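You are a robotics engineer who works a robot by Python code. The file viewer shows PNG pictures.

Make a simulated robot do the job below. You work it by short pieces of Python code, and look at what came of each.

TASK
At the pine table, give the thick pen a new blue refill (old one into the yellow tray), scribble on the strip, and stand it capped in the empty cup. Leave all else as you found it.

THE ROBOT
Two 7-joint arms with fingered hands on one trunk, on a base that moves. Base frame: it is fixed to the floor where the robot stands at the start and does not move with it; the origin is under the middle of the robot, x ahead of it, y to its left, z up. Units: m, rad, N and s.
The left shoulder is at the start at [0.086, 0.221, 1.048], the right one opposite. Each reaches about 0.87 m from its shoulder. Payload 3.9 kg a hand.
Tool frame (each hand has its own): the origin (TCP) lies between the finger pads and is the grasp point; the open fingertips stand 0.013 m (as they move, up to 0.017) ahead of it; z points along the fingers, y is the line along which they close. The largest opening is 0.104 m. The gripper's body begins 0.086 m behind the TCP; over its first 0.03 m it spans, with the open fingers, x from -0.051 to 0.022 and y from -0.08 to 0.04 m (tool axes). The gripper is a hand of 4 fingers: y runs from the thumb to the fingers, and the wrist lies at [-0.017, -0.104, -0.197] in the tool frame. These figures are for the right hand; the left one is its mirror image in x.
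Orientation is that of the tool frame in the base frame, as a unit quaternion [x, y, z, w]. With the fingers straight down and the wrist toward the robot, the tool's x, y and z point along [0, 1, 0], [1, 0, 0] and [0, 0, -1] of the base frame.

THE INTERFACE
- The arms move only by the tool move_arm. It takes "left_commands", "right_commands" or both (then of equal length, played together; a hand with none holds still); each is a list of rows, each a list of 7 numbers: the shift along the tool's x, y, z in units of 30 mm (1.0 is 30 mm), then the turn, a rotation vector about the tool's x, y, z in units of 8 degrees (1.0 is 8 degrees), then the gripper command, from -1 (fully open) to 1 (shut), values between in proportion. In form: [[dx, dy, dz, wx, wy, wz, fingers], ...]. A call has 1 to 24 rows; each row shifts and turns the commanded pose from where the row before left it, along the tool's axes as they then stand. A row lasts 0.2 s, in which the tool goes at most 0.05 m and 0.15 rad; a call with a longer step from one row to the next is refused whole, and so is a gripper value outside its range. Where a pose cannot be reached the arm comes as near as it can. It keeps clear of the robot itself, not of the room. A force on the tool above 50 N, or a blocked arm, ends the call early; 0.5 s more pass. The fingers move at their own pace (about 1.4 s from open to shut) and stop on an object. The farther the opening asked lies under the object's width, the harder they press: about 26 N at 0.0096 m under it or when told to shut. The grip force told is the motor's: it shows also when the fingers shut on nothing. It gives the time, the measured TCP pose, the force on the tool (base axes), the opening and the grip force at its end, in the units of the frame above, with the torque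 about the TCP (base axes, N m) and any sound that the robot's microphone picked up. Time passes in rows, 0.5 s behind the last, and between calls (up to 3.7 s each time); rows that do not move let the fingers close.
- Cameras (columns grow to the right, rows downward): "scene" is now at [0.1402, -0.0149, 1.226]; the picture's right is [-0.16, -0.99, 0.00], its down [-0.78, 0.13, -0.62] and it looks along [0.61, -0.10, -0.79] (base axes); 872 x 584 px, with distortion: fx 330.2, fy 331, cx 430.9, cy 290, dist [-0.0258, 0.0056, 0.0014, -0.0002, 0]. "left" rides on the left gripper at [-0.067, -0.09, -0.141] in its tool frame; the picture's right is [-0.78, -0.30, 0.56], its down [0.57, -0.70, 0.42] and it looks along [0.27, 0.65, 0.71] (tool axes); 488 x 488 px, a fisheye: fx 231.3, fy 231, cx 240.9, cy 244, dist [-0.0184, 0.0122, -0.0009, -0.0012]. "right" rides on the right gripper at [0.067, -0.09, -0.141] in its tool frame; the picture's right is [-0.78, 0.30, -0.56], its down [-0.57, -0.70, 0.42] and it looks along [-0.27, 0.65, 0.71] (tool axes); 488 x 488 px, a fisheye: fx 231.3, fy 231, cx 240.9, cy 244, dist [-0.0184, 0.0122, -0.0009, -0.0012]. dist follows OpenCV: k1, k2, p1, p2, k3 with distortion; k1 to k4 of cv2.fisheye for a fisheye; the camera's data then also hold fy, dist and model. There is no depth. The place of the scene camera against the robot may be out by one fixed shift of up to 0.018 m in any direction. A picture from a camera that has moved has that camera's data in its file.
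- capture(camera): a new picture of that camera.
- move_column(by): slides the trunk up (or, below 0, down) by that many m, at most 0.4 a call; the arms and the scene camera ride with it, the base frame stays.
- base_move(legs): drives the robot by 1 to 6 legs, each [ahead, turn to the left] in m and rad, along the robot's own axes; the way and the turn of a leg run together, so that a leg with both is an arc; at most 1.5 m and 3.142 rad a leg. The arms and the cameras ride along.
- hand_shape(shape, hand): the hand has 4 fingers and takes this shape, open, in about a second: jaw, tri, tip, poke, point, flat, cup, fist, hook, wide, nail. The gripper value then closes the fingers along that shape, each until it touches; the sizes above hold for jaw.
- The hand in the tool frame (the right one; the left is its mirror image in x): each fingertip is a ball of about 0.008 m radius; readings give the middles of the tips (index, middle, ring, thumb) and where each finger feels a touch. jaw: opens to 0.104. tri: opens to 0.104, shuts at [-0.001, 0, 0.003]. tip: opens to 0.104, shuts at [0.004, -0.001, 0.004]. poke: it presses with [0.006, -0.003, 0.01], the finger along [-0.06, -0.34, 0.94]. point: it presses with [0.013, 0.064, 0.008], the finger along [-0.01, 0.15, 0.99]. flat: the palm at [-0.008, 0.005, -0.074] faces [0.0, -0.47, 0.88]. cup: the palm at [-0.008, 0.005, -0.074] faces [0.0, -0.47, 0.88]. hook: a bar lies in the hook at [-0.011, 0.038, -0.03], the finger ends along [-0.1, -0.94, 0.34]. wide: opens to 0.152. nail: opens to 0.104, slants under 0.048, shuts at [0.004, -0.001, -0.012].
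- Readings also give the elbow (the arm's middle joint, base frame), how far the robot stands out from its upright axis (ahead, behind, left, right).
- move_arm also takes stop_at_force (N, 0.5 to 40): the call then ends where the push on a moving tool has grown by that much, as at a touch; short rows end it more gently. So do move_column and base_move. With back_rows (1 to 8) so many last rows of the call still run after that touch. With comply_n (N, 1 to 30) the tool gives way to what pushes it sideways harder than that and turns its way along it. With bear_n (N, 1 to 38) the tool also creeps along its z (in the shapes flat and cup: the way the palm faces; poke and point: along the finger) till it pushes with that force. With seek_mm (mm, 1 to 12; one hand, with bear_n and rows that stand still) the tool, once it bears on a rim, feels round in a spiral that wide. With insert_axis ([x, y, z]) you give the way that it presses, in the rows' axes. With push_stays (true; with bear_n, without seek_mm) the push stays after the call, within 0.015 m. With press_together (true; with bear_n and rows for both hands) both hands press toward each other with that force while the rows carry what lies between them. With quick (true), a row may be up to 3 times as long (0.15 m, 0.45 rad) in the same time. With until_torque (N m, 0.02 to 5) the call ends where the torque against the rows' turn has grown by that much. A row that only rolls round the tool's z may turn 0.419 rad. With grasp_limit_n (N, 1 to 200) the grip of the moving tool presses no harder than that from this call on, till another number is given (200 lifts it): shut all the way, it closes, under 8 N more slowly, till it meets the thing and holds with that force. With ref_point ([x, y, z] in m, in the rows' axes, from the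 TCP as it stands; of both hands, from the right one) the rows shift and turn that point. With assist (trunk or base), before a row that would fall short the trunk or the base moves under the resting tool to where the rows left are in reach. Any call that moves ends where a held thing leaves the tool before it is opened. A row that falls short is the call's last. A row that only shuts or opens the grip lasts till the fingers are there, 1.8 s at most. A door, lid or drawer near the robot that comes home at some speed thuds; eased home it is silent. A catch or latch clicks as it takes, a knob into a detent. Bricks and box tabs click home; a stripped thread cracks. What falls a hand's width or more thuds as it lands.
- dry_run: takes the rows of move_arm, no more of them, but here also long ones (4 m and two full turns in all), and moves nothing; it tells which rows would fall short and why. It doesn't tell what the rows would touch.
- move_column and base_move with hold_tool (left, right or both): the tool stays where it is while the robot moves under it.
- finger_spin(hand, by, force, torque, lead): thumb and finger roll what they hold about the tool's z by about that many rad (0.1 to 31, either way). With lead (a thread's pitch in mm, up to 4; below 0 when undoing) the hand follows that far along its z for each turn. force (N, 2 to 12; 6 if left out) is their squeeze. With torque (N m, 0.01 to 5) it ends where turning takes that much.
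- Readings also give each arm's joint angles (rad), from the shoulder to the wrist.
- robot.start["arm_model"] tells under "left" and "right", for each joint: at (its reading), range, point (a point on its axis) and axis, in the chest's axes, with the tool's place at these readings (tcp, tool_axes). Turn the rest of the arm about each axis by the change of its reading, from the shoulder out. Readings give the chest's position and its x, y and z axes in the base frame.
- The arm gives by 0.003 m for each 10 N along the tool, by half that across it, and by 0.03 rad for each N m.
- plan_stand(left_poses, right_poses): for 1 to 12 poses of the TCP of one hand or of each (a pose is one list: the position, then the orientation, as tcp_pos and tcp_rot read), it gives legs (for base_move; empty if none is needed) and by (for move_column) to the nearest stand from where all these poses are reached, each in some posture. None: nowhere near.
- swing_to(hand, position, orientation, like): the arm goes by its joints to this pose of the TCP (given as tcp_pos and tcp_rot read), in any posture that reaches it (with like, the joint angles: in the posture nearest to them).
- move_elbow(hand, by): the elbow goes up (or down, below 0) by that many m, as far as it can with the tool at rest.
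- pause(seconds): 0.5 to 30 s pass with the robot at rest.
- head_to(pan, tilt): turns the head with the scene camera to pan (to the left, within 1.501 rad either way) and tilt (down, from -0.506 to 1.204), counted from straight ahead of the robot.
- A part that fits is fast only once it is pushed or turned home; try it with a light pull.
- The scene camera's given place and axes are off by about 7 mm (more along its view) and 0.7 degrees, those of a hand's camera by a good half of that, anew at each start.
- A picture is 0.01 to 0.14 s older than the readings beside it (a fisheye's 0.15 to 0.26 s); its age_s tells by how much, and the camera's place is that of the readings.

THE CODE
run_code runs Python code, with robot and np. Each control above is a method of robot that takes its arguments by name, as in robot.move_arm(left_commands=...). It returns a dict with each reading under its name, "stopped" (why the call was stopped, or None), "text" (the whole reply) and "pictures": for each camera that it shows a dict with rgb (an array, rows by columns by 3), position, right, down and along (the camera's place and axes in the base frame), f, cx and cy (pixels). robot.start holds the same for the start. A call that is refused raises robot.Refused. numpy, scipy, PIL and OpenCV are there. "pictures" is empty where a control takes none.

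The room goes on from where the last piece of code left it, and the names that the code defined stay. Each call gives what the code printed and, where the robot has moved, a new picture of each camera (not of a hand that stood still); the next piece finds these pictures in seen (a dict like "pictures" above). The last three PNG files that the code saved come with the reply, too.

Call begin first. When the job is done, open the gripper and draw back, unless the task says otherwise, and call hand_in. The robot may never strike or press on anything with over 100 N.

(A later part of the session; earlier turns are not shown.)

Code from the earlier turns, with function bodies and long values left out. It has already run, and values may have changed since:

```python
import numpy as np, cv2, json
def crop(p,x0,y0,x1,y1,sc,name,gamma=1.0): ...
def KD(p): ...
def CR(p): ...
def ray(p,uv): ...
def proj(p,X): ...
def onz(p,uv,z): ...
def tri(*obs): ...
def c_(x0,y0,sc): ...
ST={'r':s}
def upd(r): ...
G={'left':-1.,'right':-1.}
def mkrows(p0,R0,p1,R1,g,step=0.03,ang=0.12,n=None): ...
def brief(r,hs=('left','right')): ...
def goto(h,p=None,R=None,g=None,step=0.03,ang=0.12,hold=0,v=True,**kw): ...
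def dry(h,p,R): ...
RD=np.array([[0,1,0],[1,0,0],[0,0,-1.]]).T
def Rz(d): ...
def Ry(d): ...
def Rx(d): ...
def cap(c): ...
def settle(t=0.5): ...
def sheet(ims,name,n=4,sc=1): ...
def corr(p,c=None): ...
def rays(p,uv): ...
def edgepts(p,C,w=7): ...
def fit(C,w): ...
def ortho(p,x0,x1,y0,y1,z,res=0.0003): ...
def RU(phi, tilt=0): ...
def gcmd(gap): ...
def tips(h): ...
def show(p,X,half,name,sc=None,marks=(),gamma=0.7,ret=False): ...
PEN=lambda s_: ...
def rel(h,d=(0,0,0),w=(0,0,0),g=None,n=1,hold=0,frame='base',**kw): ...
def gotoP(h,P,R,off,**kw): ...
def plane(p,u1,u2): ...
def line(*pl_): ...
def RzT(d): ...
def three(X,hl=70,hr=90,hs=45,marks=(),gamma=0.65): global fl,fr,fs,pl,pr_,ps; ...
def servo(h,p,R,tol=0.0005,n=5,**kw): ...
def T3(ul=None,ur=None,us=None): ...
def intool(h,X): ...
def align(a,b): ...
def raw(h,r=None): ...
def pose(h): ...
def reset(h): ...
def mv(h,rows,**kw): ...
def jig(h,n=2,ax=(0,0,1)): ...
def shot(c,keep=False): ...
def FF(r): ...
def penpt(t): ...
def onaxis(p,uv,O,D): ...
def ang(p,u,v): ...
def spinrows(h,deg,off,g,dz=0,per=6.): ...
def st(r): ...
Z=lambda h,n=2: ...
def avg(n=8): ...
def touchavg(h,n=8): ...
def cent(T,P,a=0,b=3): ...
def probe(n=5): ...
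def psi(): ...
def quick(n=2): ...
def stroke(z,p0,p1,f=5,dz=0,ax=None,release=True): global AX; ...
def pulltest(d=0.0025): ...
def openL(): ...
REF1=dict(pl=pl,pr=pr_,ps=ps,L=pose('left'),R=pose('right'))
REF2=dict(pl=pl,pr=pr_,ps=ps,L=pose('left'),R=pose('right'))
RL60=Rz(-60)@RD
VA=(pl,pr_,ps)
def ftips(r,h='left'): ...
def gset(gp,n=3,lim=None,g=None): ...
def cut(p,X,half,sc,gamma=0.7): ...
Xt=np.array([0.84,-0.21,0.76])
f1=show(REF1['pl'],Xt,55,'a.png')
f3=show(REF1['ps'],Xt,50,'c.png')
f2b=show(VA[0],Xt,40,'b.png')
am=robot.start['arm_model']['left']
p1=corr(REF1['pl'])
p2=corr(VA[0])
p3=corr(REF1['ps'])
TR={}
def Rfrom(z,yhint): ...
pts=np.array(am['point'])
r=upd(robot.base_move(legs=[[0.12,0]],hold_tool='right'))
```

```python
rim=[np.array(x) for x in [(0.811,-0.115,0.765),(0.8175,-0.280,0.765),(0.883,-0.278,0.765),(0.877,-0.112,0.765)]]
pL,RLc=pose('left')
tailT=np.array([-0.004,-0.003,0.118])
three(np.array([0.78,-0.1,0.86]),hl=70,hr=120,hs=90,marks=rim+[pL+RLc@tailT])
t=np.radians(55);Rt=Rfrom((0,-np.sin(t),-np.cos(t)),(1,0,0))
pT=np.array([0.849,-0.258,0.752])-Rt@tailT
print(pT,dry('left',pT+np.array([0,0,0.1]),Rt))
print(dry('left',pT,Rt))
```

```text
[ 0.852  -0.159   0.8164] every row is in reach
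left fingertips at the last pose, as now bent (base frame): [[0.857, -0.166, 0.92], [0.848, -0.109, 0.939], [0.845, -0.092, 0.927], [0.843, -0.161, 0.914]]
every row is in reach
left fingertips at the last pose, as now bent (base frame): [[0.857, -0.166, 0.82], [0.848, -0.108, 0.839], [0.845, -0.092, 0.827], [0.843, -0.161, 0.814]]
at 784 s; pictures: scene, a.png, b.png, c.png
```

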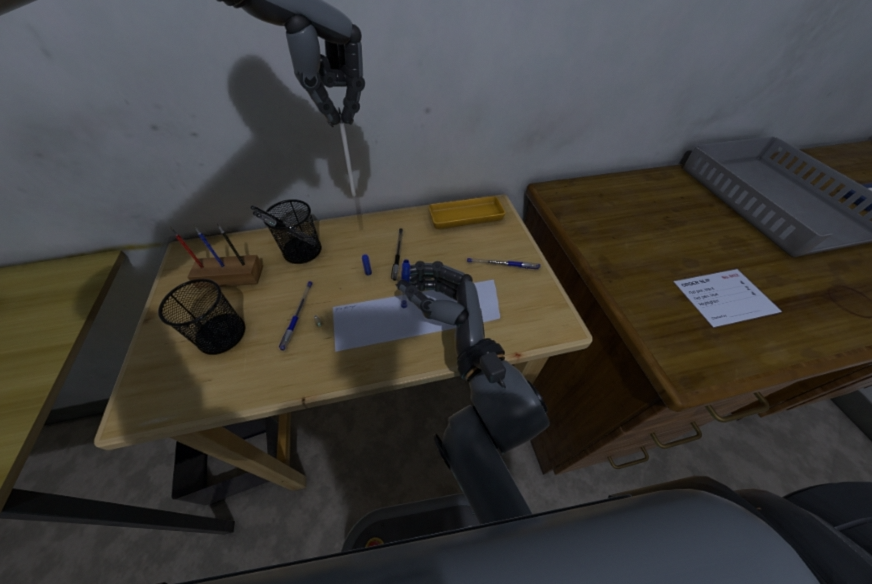

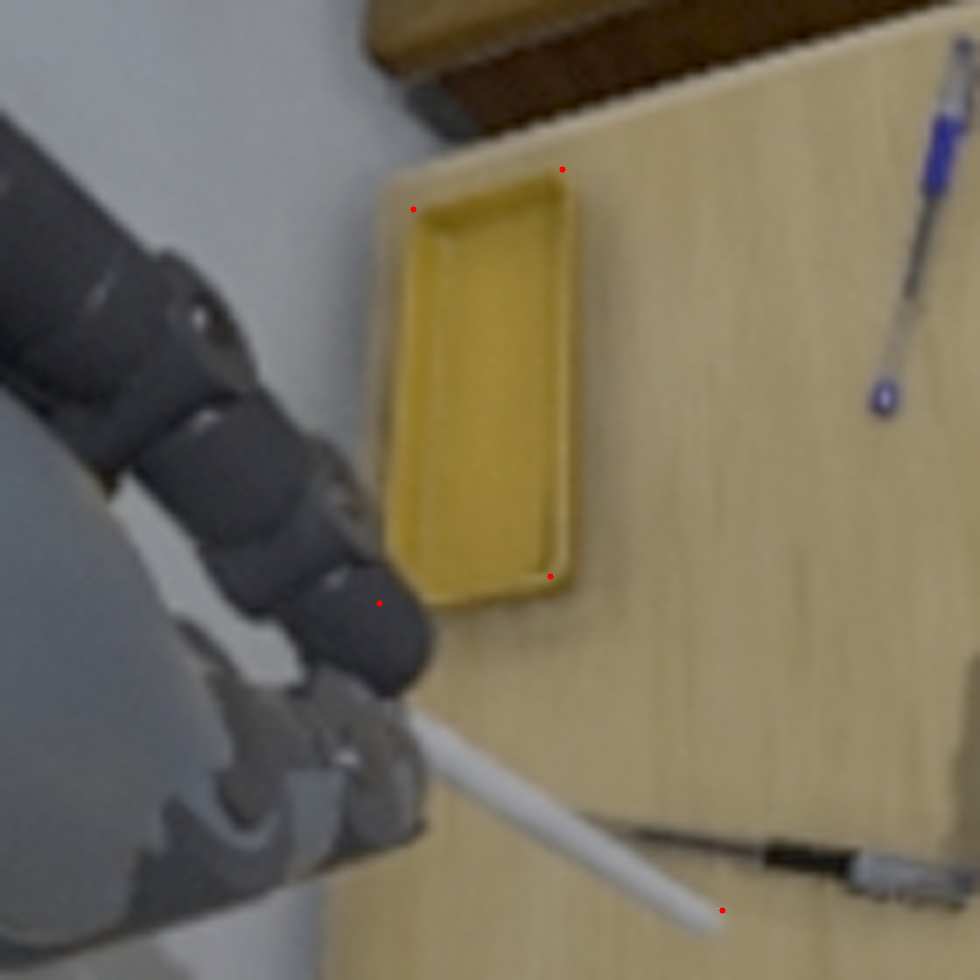

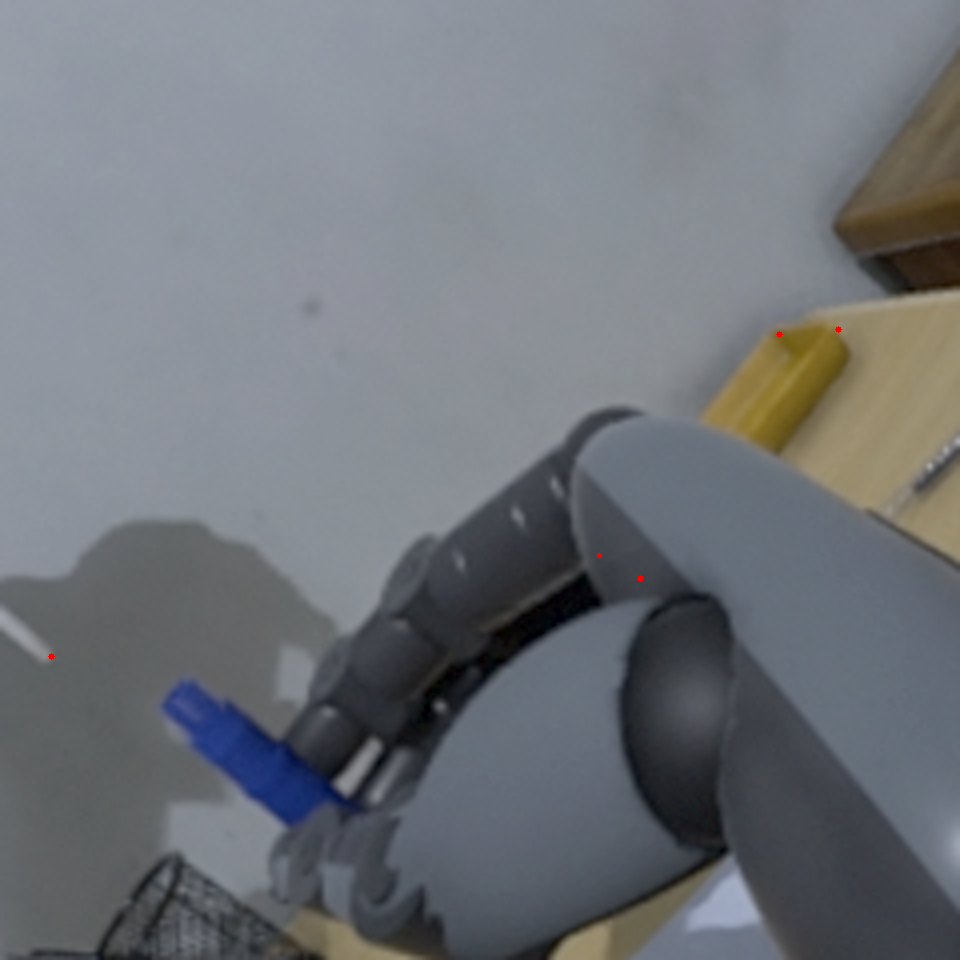

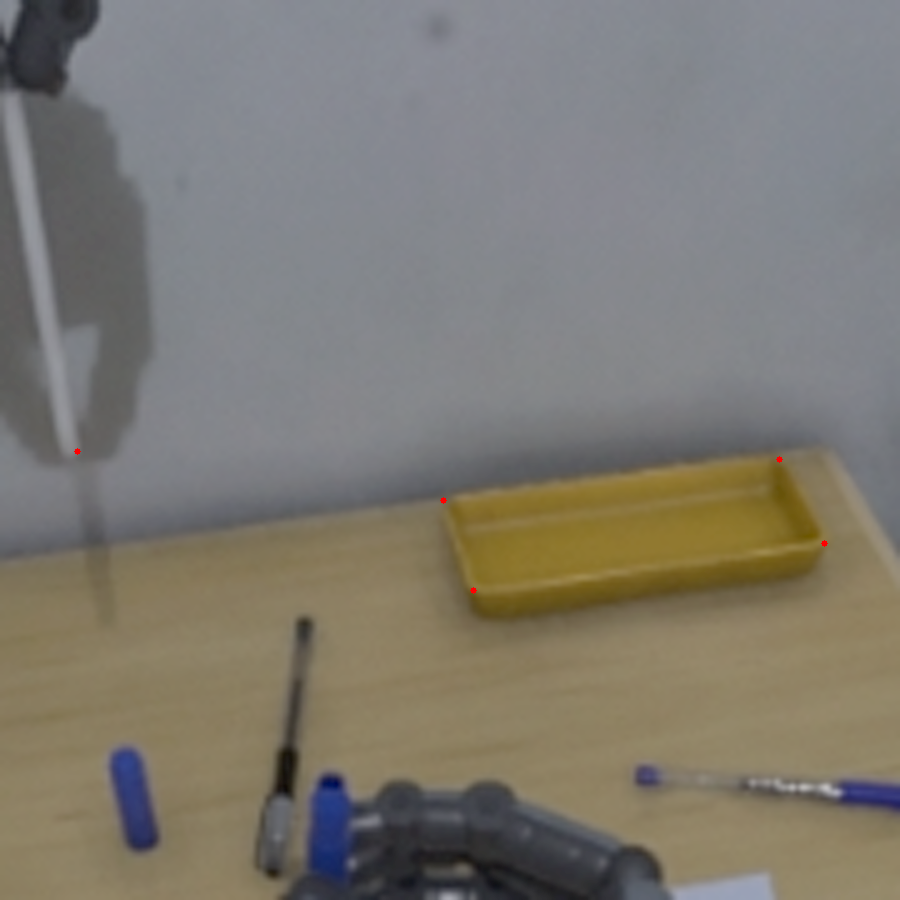

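```python
Xtl=T3((712,927),(45,655),(68,455));print(Xtl)
tailT=RLc.T@(Xtl[0]-pL);print(tailT)
t=np.radians(55);Rt=Rfrom((np.sin(t)*0.19,-np.sin(t)*0.98,-np.cos(t)),(1,0,0))
pT=np.array([0.857,-0.258,0.752])-Rt@tailT
print(pT, 'wrist',pT+Rt@np.array([0.017,-0.104,-0.197]),'cam',pT+Rt@np.array([-0.067,-0.09,-0.141]))
goto('left',np.array([0.78,-0.13,1.0]),Rt,step=0.02,ang=0.08,v=False)
r=goto('left',pT+np.array([0,0,0.06]),Rt,step=0.015,hold=2,stop_at_force=4)
print(ST['r']['left_elbow'])
three(np.array([0.845,-0.19,0.80]),hl=90,hr=70,hs=60,marks=rim)
```

```text
(array([0.6751, 0.0331, 0.9513]), array([0.9, 1.7, 1.8]))
[-0.0021 -0.0048  0.1175]
[ 0.8434 -0.1617  0.8182] wrist [ 0.71   -0.0067  0.908 ] cam [ 0.7325 -0.0987  0.9455]
left p [ 0.8445 -0.1622  0.8775] q [0.603, 0.651, -0.27, 0.374] F [-0.2, 0.1, -0.1] T [-0.03, -0.02, 0.0] gap 0.0018 gf 3.8
  > left_mean force: [0.16, 0.06, 0.1]
  > left_touch: [[-0.0054, 0.0011, 0.0027], -, -, [-0.0036, -0.0023, 0.0029]]
  > right_mean force: [-0.17, -0.2, -0.02]
  > right_touch: [[0.0078, 0.0071, 0.003], [-0.0112, 0.0065, 0.0038], [-0.0291, 0.0037, 0.0036], [0.0004, -0.0065, 0.0029]]
  > left joints allow a turn about the tool's z of: [1.222, -1.396]
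   err mm [ 0.6872 -0.3106 -0.4219] deg 0.32
[0.4838, 0.2606, 0.9759]
at 795 s; pictures: scene, left, a.png, b.png, c.png
```

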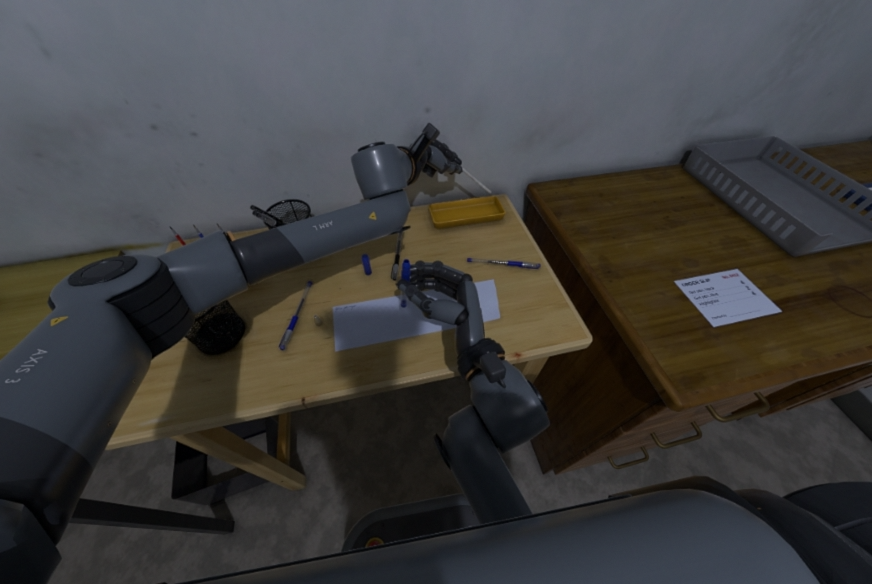

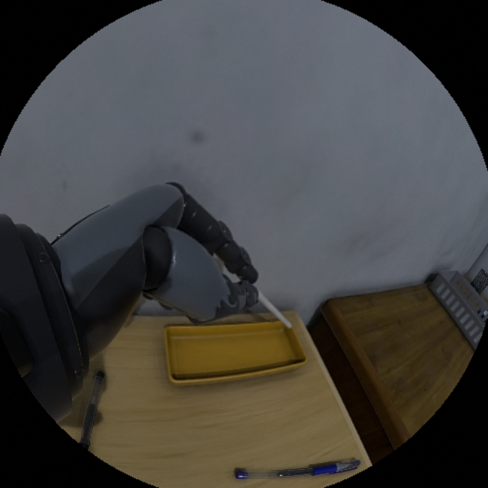

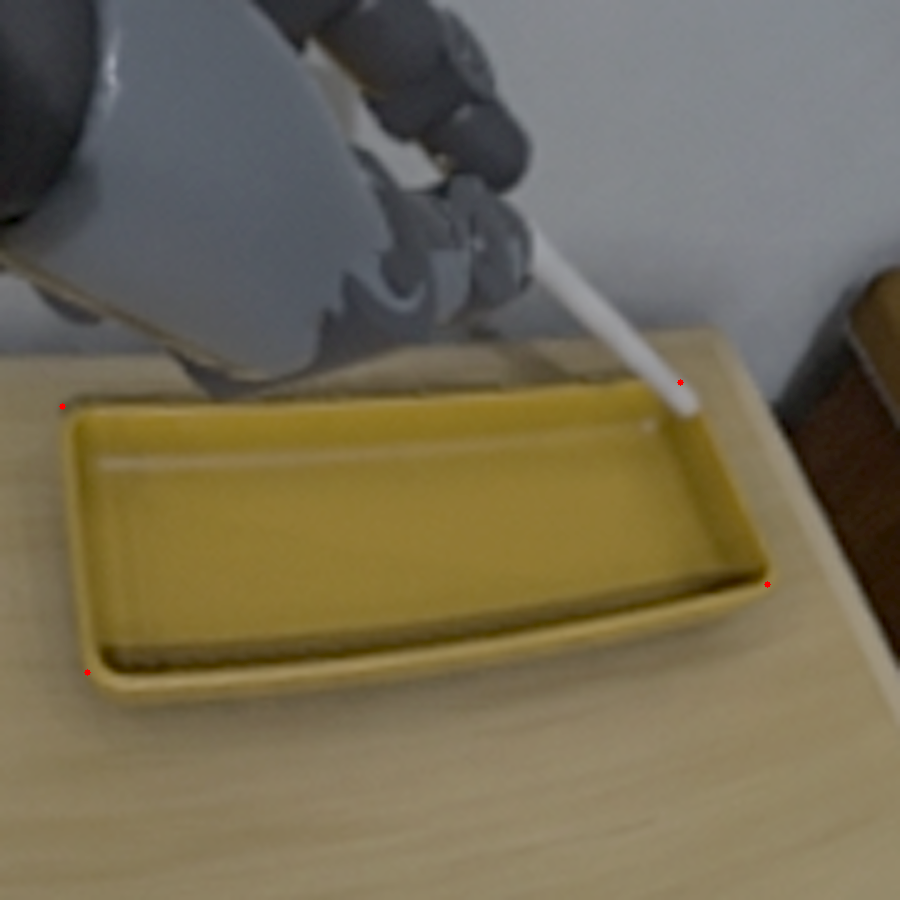

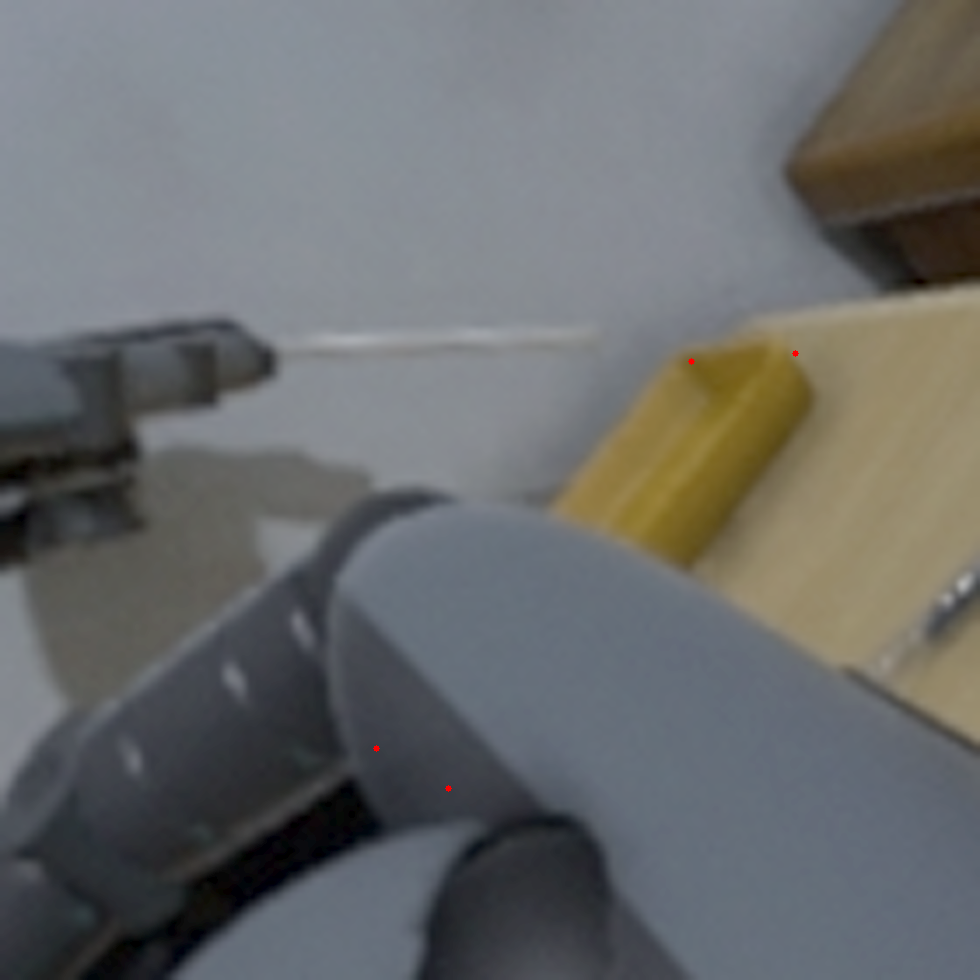

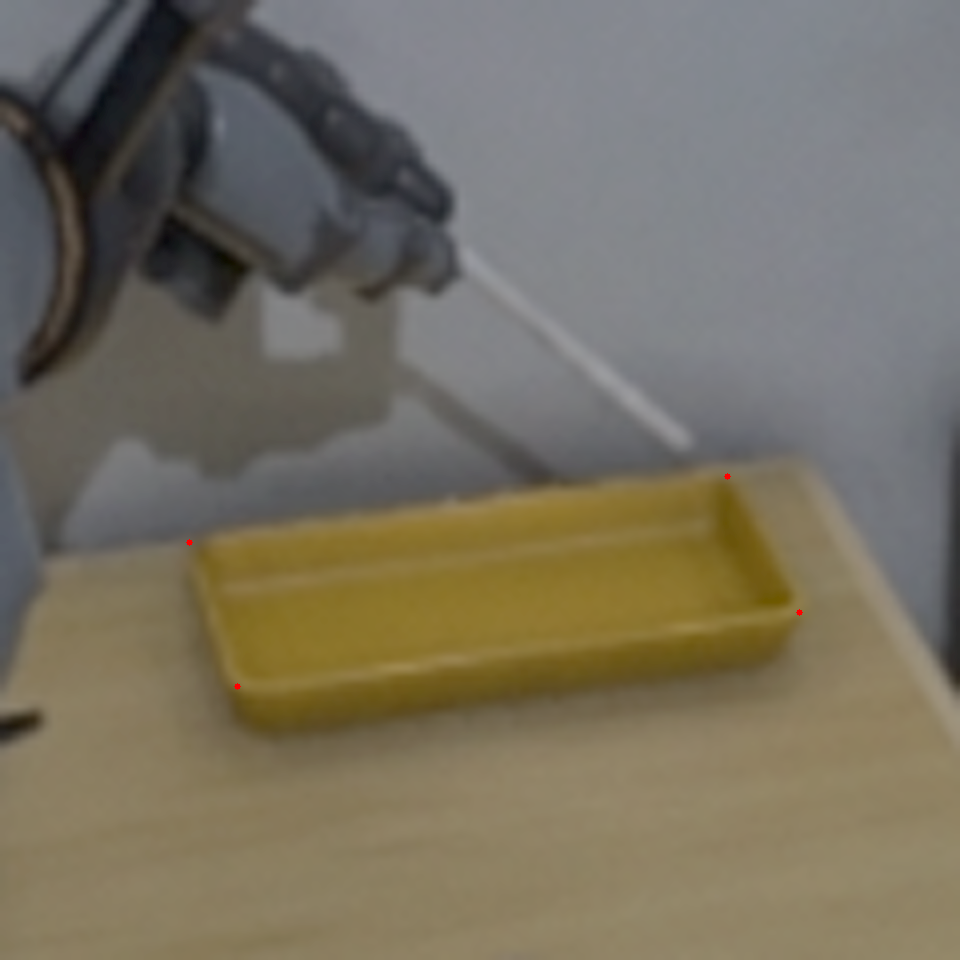

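```python
pL,RLc=pose('left')
Xtl=T3((692,412),(600,338),(686,442));print(Xtl,RLc.T@(Xtl[0]-pL))
r=upd(robot.move_elbow(hand='left',by=0.06));reset('left');print(r['stopped'],r['left_elbow'],r['left_joint angles'])
jig('left',2)
three(np.array([0.845,-0.19,0.80]),hl=90,hr=70,hs=60,marks=rim)
```

```text
(array([ 0.8498, -0.2494,  0.8031]), array([0.1, 0.5, 0.5])) [ 0.0098 -0.0127  0.114 ]
None [0.4975, 0.2584, 1.0365] [1.457, 0.511, -1.651, 1.253, 0.216, -0.318, 2.67]
at 798 s; pictures: scene, a.png, b.png, c.png
```

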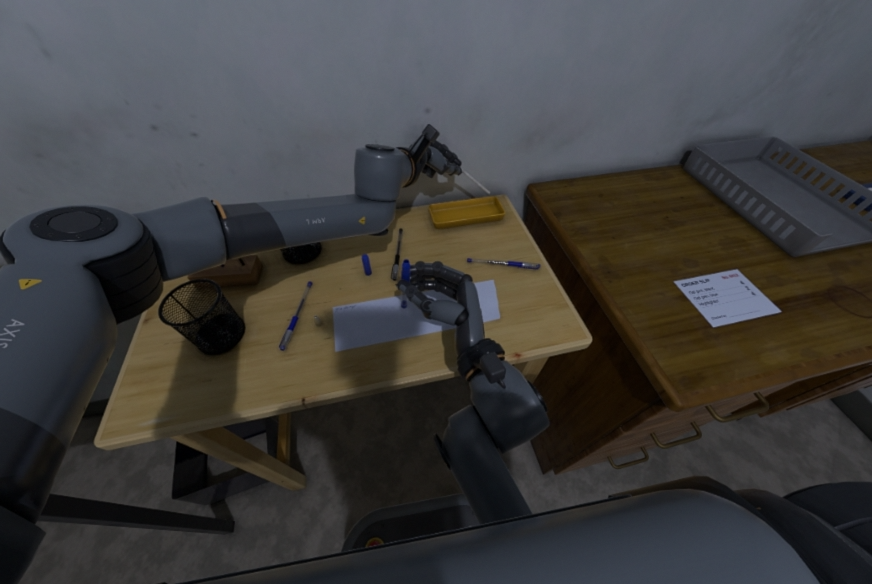

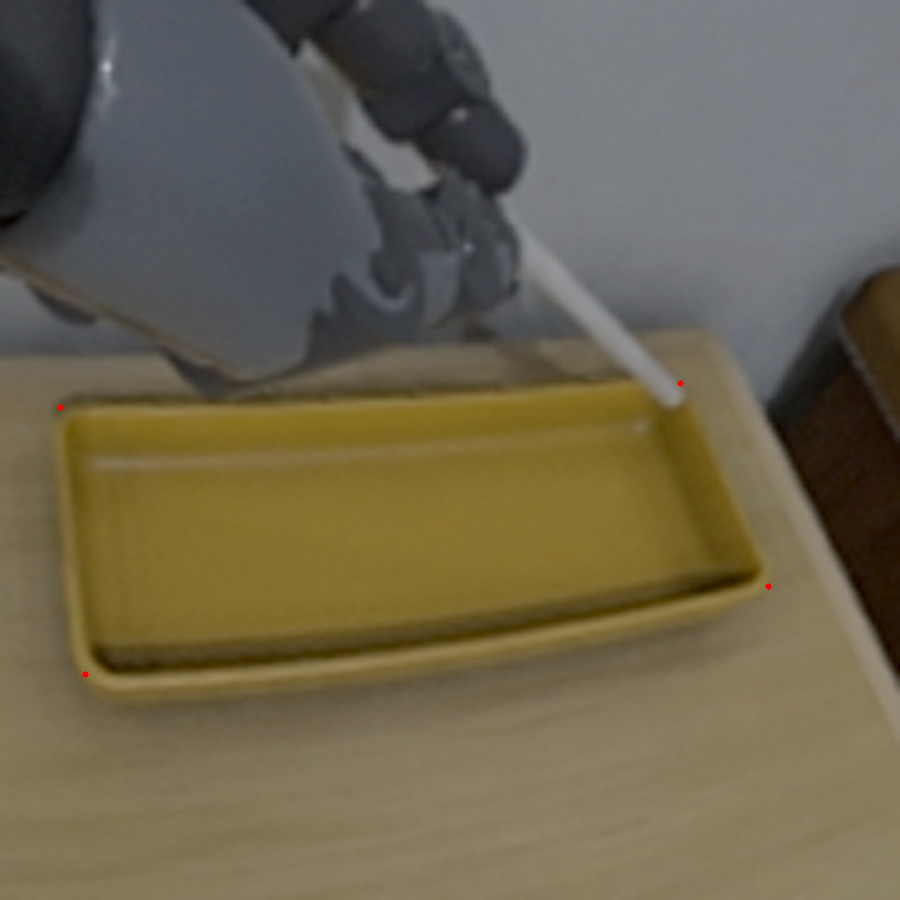

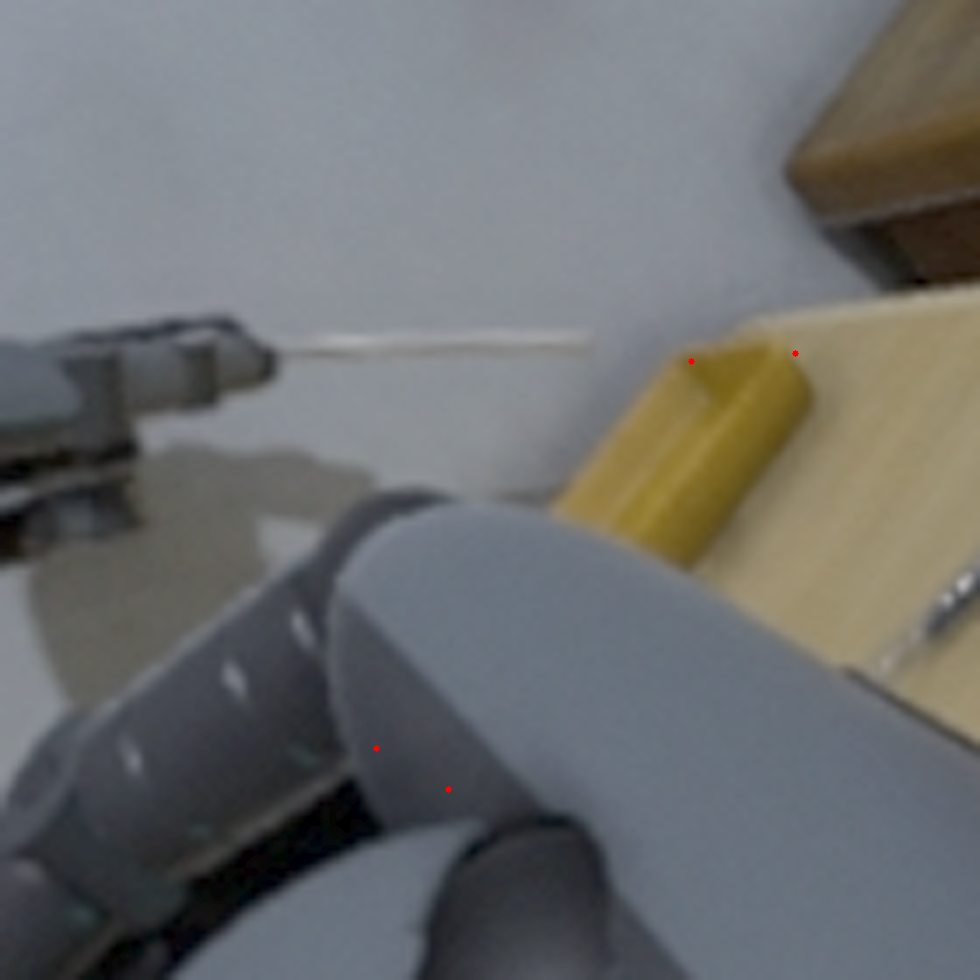

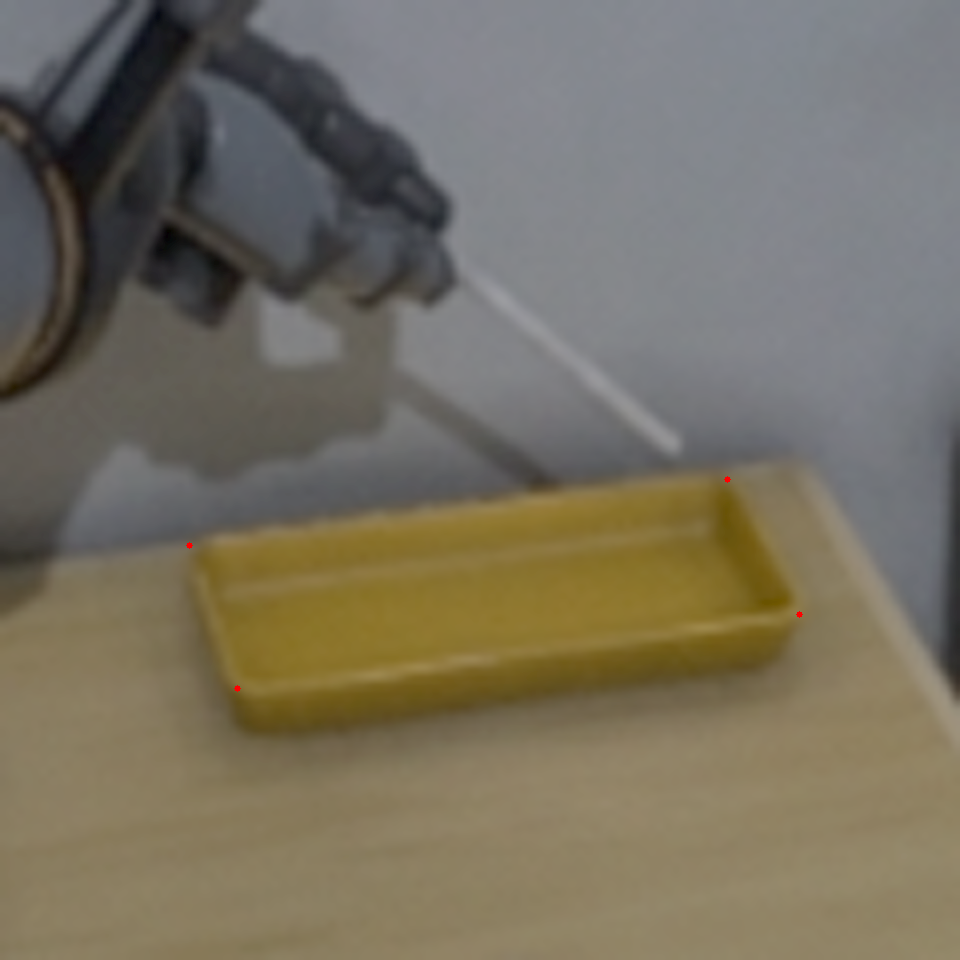

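```python
r=rel('left',d=(0,-0.004,-0.045),n=8,hold=1,stop_at_force=2.5);print(r['stopped'],r['left_elbow'])
r=rel('left',d=(0,0,-0.017),n=8,hold=2,stop_at_force=2.5);print(r['stopped'],quick(2),pose('left')[0])
three(np.array([0.845,-0.19,0.78]),hl=90,hr=120,hs=90)
```

```text
None [0.4893, 0.2498, 0.9889]
None (array([ 0.04  ,  0.0775, -0.18  ]), np.float64(-0.0125), 2) [ 0.8437 -0.1662  0.8159]
at 804 s; pictures: scene, left, a.png, b.png, c.png
```

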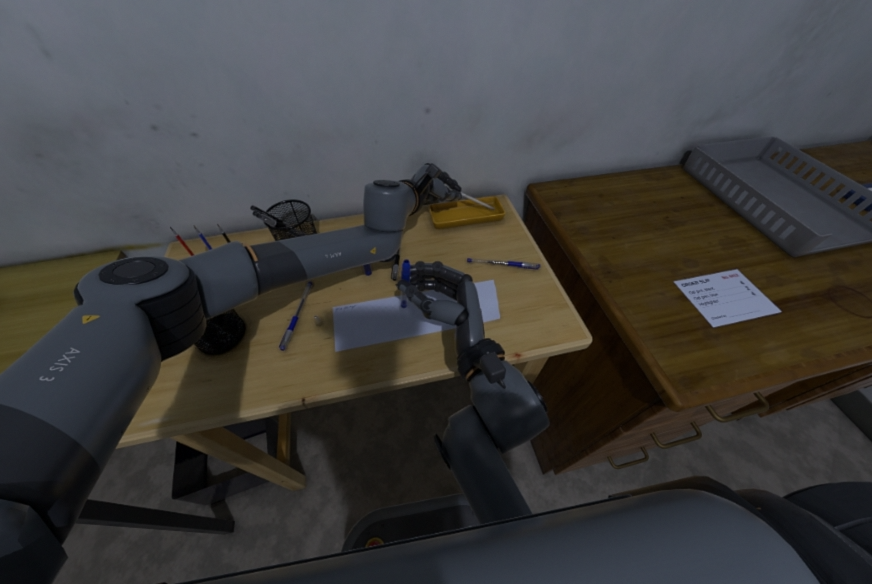

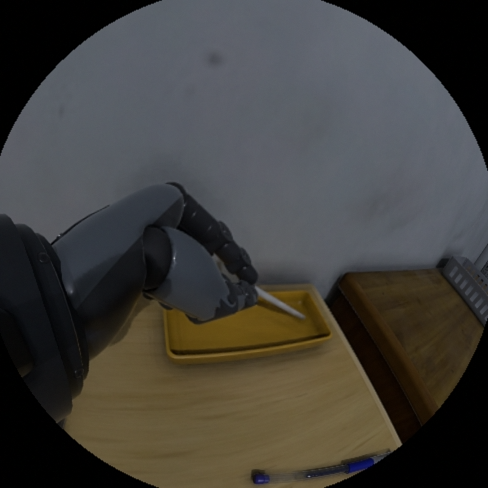

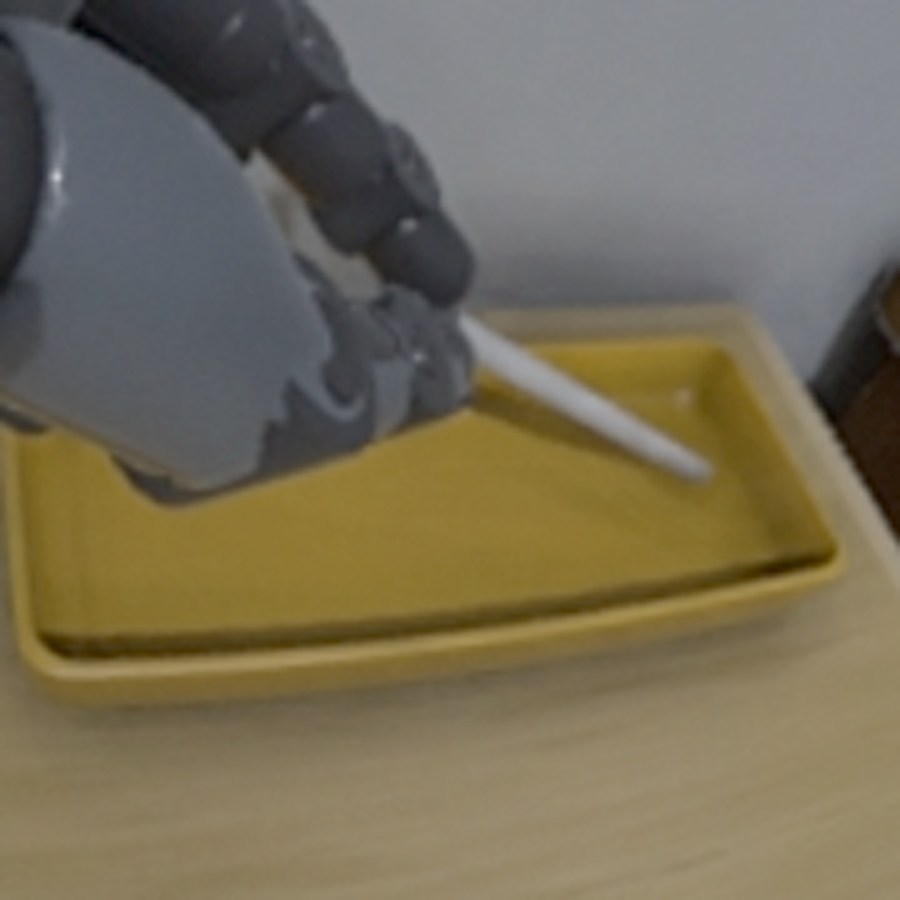

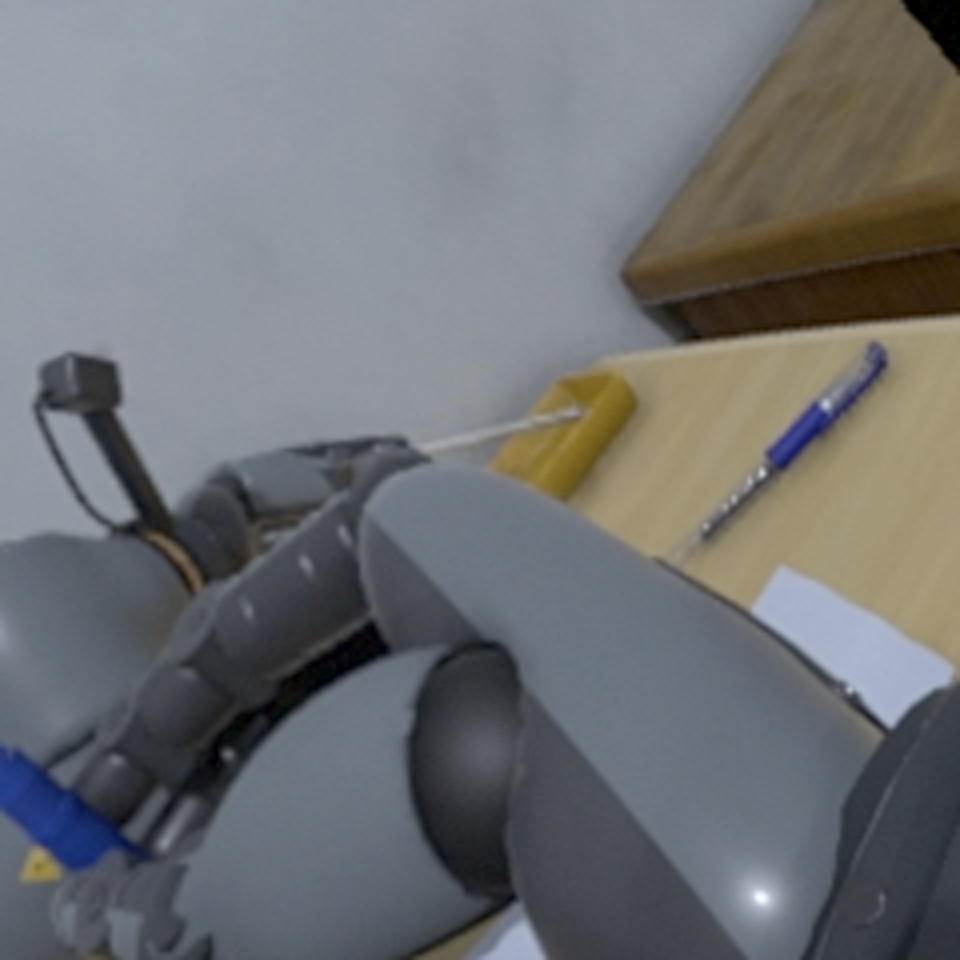

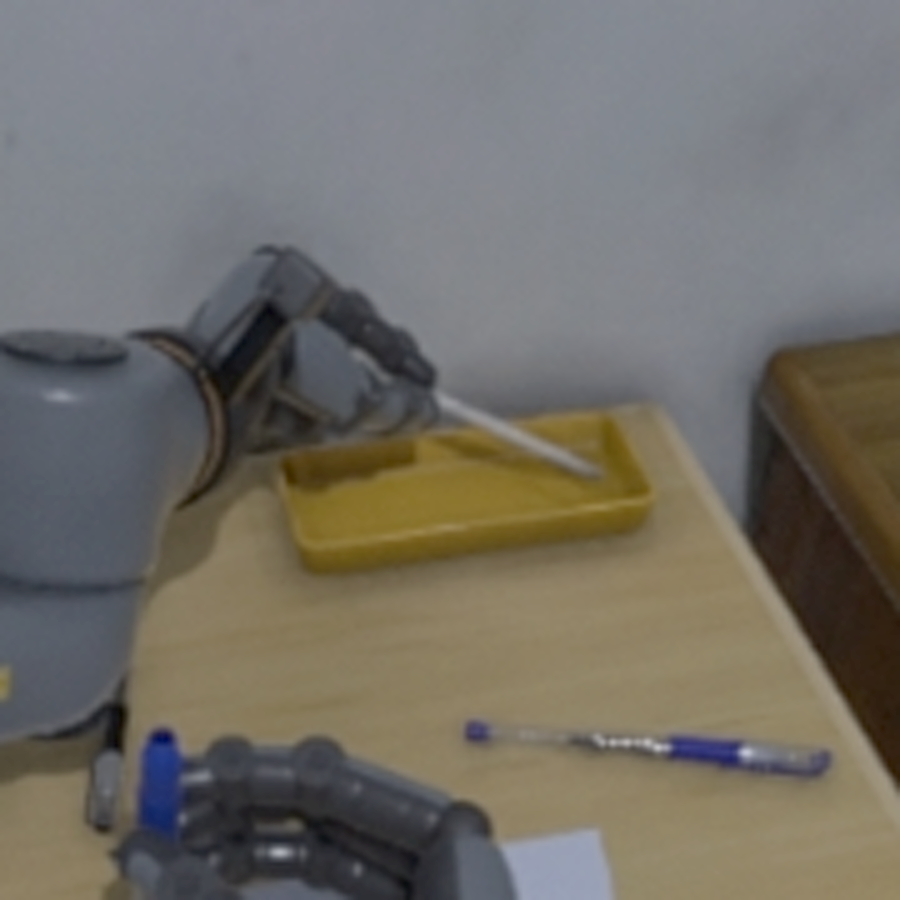

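```python
r=gset(0.012,n=5)
print([l for l in r['text'].split('\n') if 'sound' in l.lower() or 'hear' in l.lower()])
pa=shot('left');show(pa,np.array([0.845,-0.19,0.78]),100,'a.png')
r=rel('left',d=(0,0,0.08),n=6,hold=2);print(r['left_elbow'])
pb=shot('left');show(pb,np.array([0.845,-0.19,0.76]),80,'b.png')
```

```text
g 0.769 gap 0.0133 gf 0.0 ['left_mean force: [-0.17, 0.01, 0.01]', 'left_fingertips: [[-0.008, 0.0138, 0.0037], [0.0103, -0.0044, -0.046], [0.0293, -0.0074, -0.0545], [0.0012, -0.014, 0.0026]]']
[]
[0.4989, 0.2608, 1.0447]
at 808 s; pictures: scene, left, a.png, b.png
```

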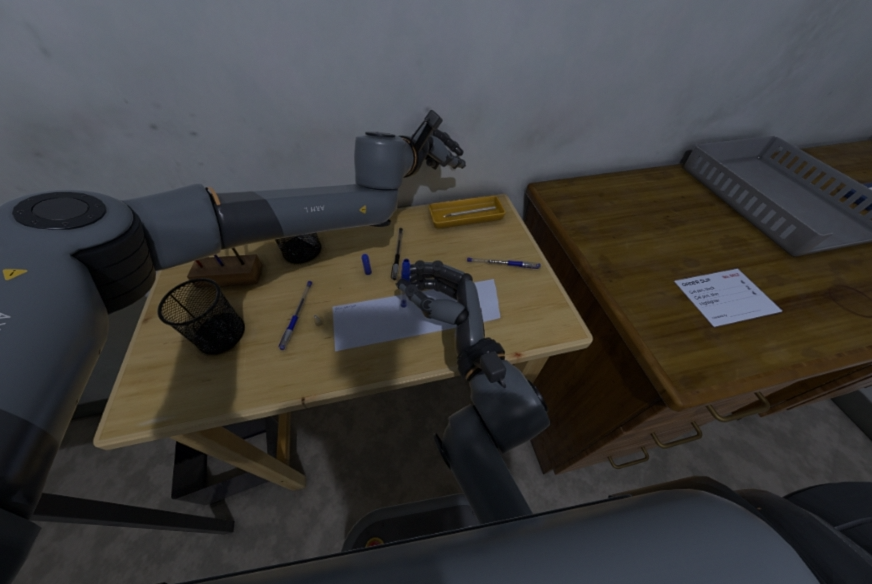

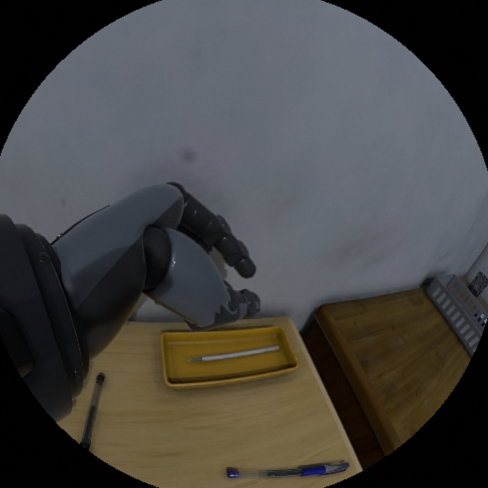

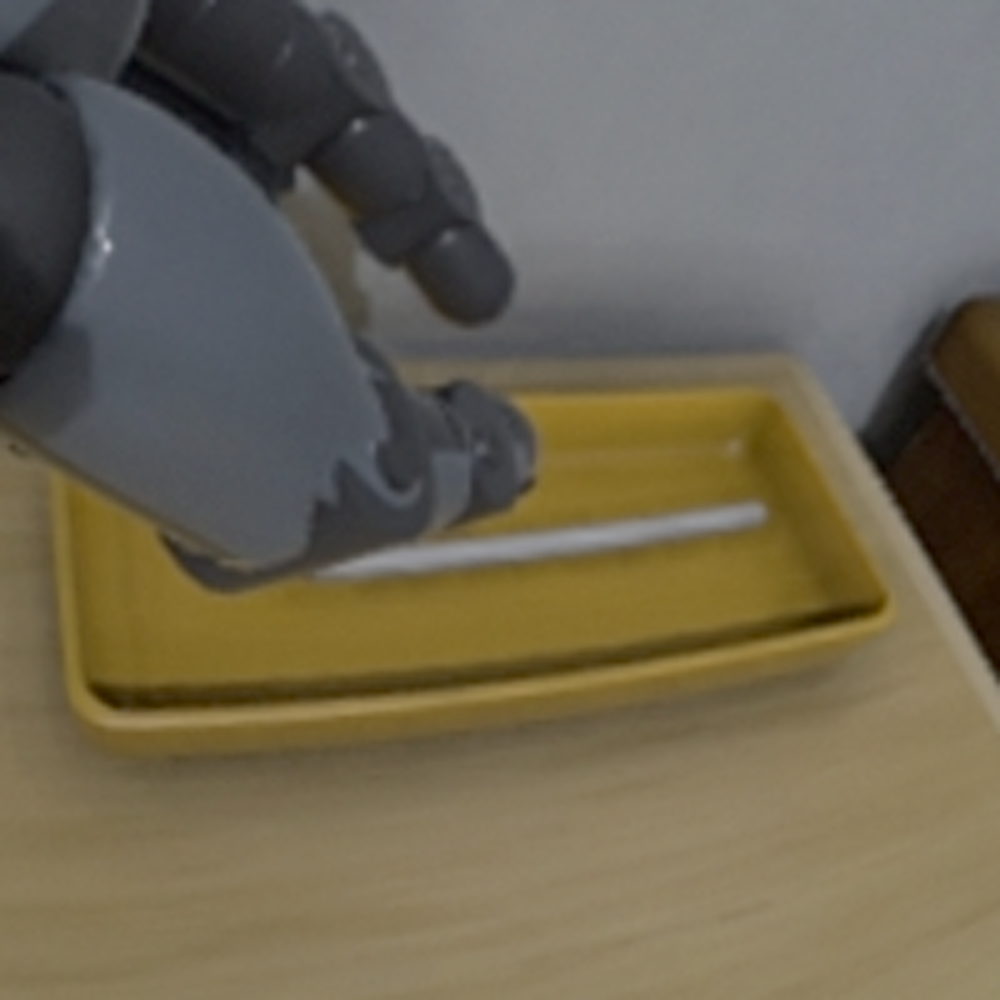

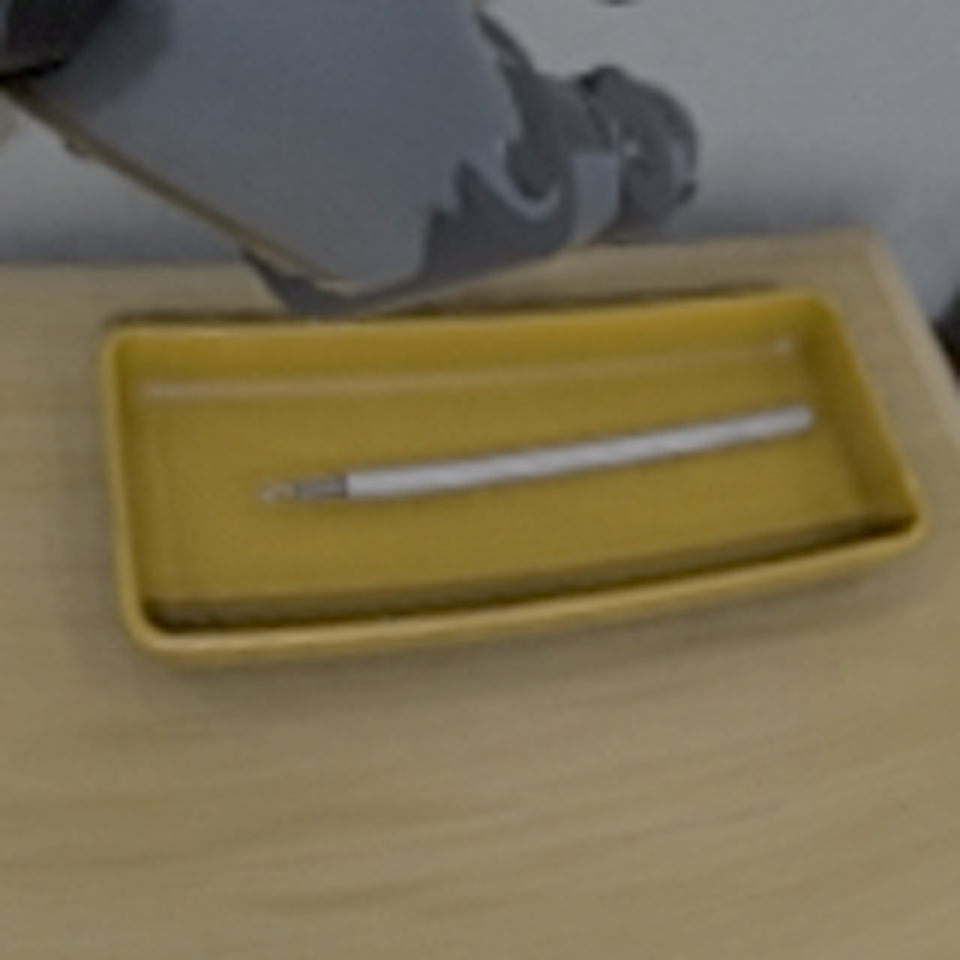

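```python
goto('left',np.array([0.78,-0.13,1.02]),Rt,step=0.025,v=False)
goto('left',np.array([0.70,0.03,1.04]),Rz(-40)@RD,step=0.025,ang=0.09,v=False)
RB=Rz(-5)@RD
BX=np.array([0.7357,0.3145])
offT=np.array([-0.0037,-0.0004,0.0030])
gotoP('left',np.array([BX[0],BX[1],1.0]),RB,offT,step=0.03,v=False)
G['left']=gcmd(0.018)
r=gotoP('left',np.array([BX[0],BX[1],0.905]),RB,offT,step=0.02,hold=2)
print(ST['r']['left_elbow'],ST['r']['left_joint angles'])
three(np.array([BX[0],BX[1],0.885]),hl=70,hr=35,hs=40,marks=[np.array([BX[0],BX[1],0.864])])
```

```text
left p [0.736  0.3178 0.9074] q [0.737, 0.675, 0.001, 0.001] F [0.4, -1.0, 0.9] T [-0.02, 0.0, 0.02] gap 0.018 gf 0.1
  > left_mean force: [-0.03, 0.0, 0.38]
  > right_mean force: [0.12, -0.27, -0.28]
  > right_touch: [[0.0082, 0.0064, 0.0026], [-0.0108, 0.0051, 0.0036], [-0.0287, 0.0019, 0.0033], [0.0012, -0.0062, 0.0039]]
  > left joints allow a turn about the tool's z of: [2.269, -2.967]
   err mm [-0.231  -0.1926 -0.3292] deg 0.09
[0.3101, 0.4623, 1.1852] [2.051, 1.574, -2.162, 1.981, 1.417, -0.695, 0.796]
at 817 s; pictures: scene, left, a.png, b.png, c.png
```

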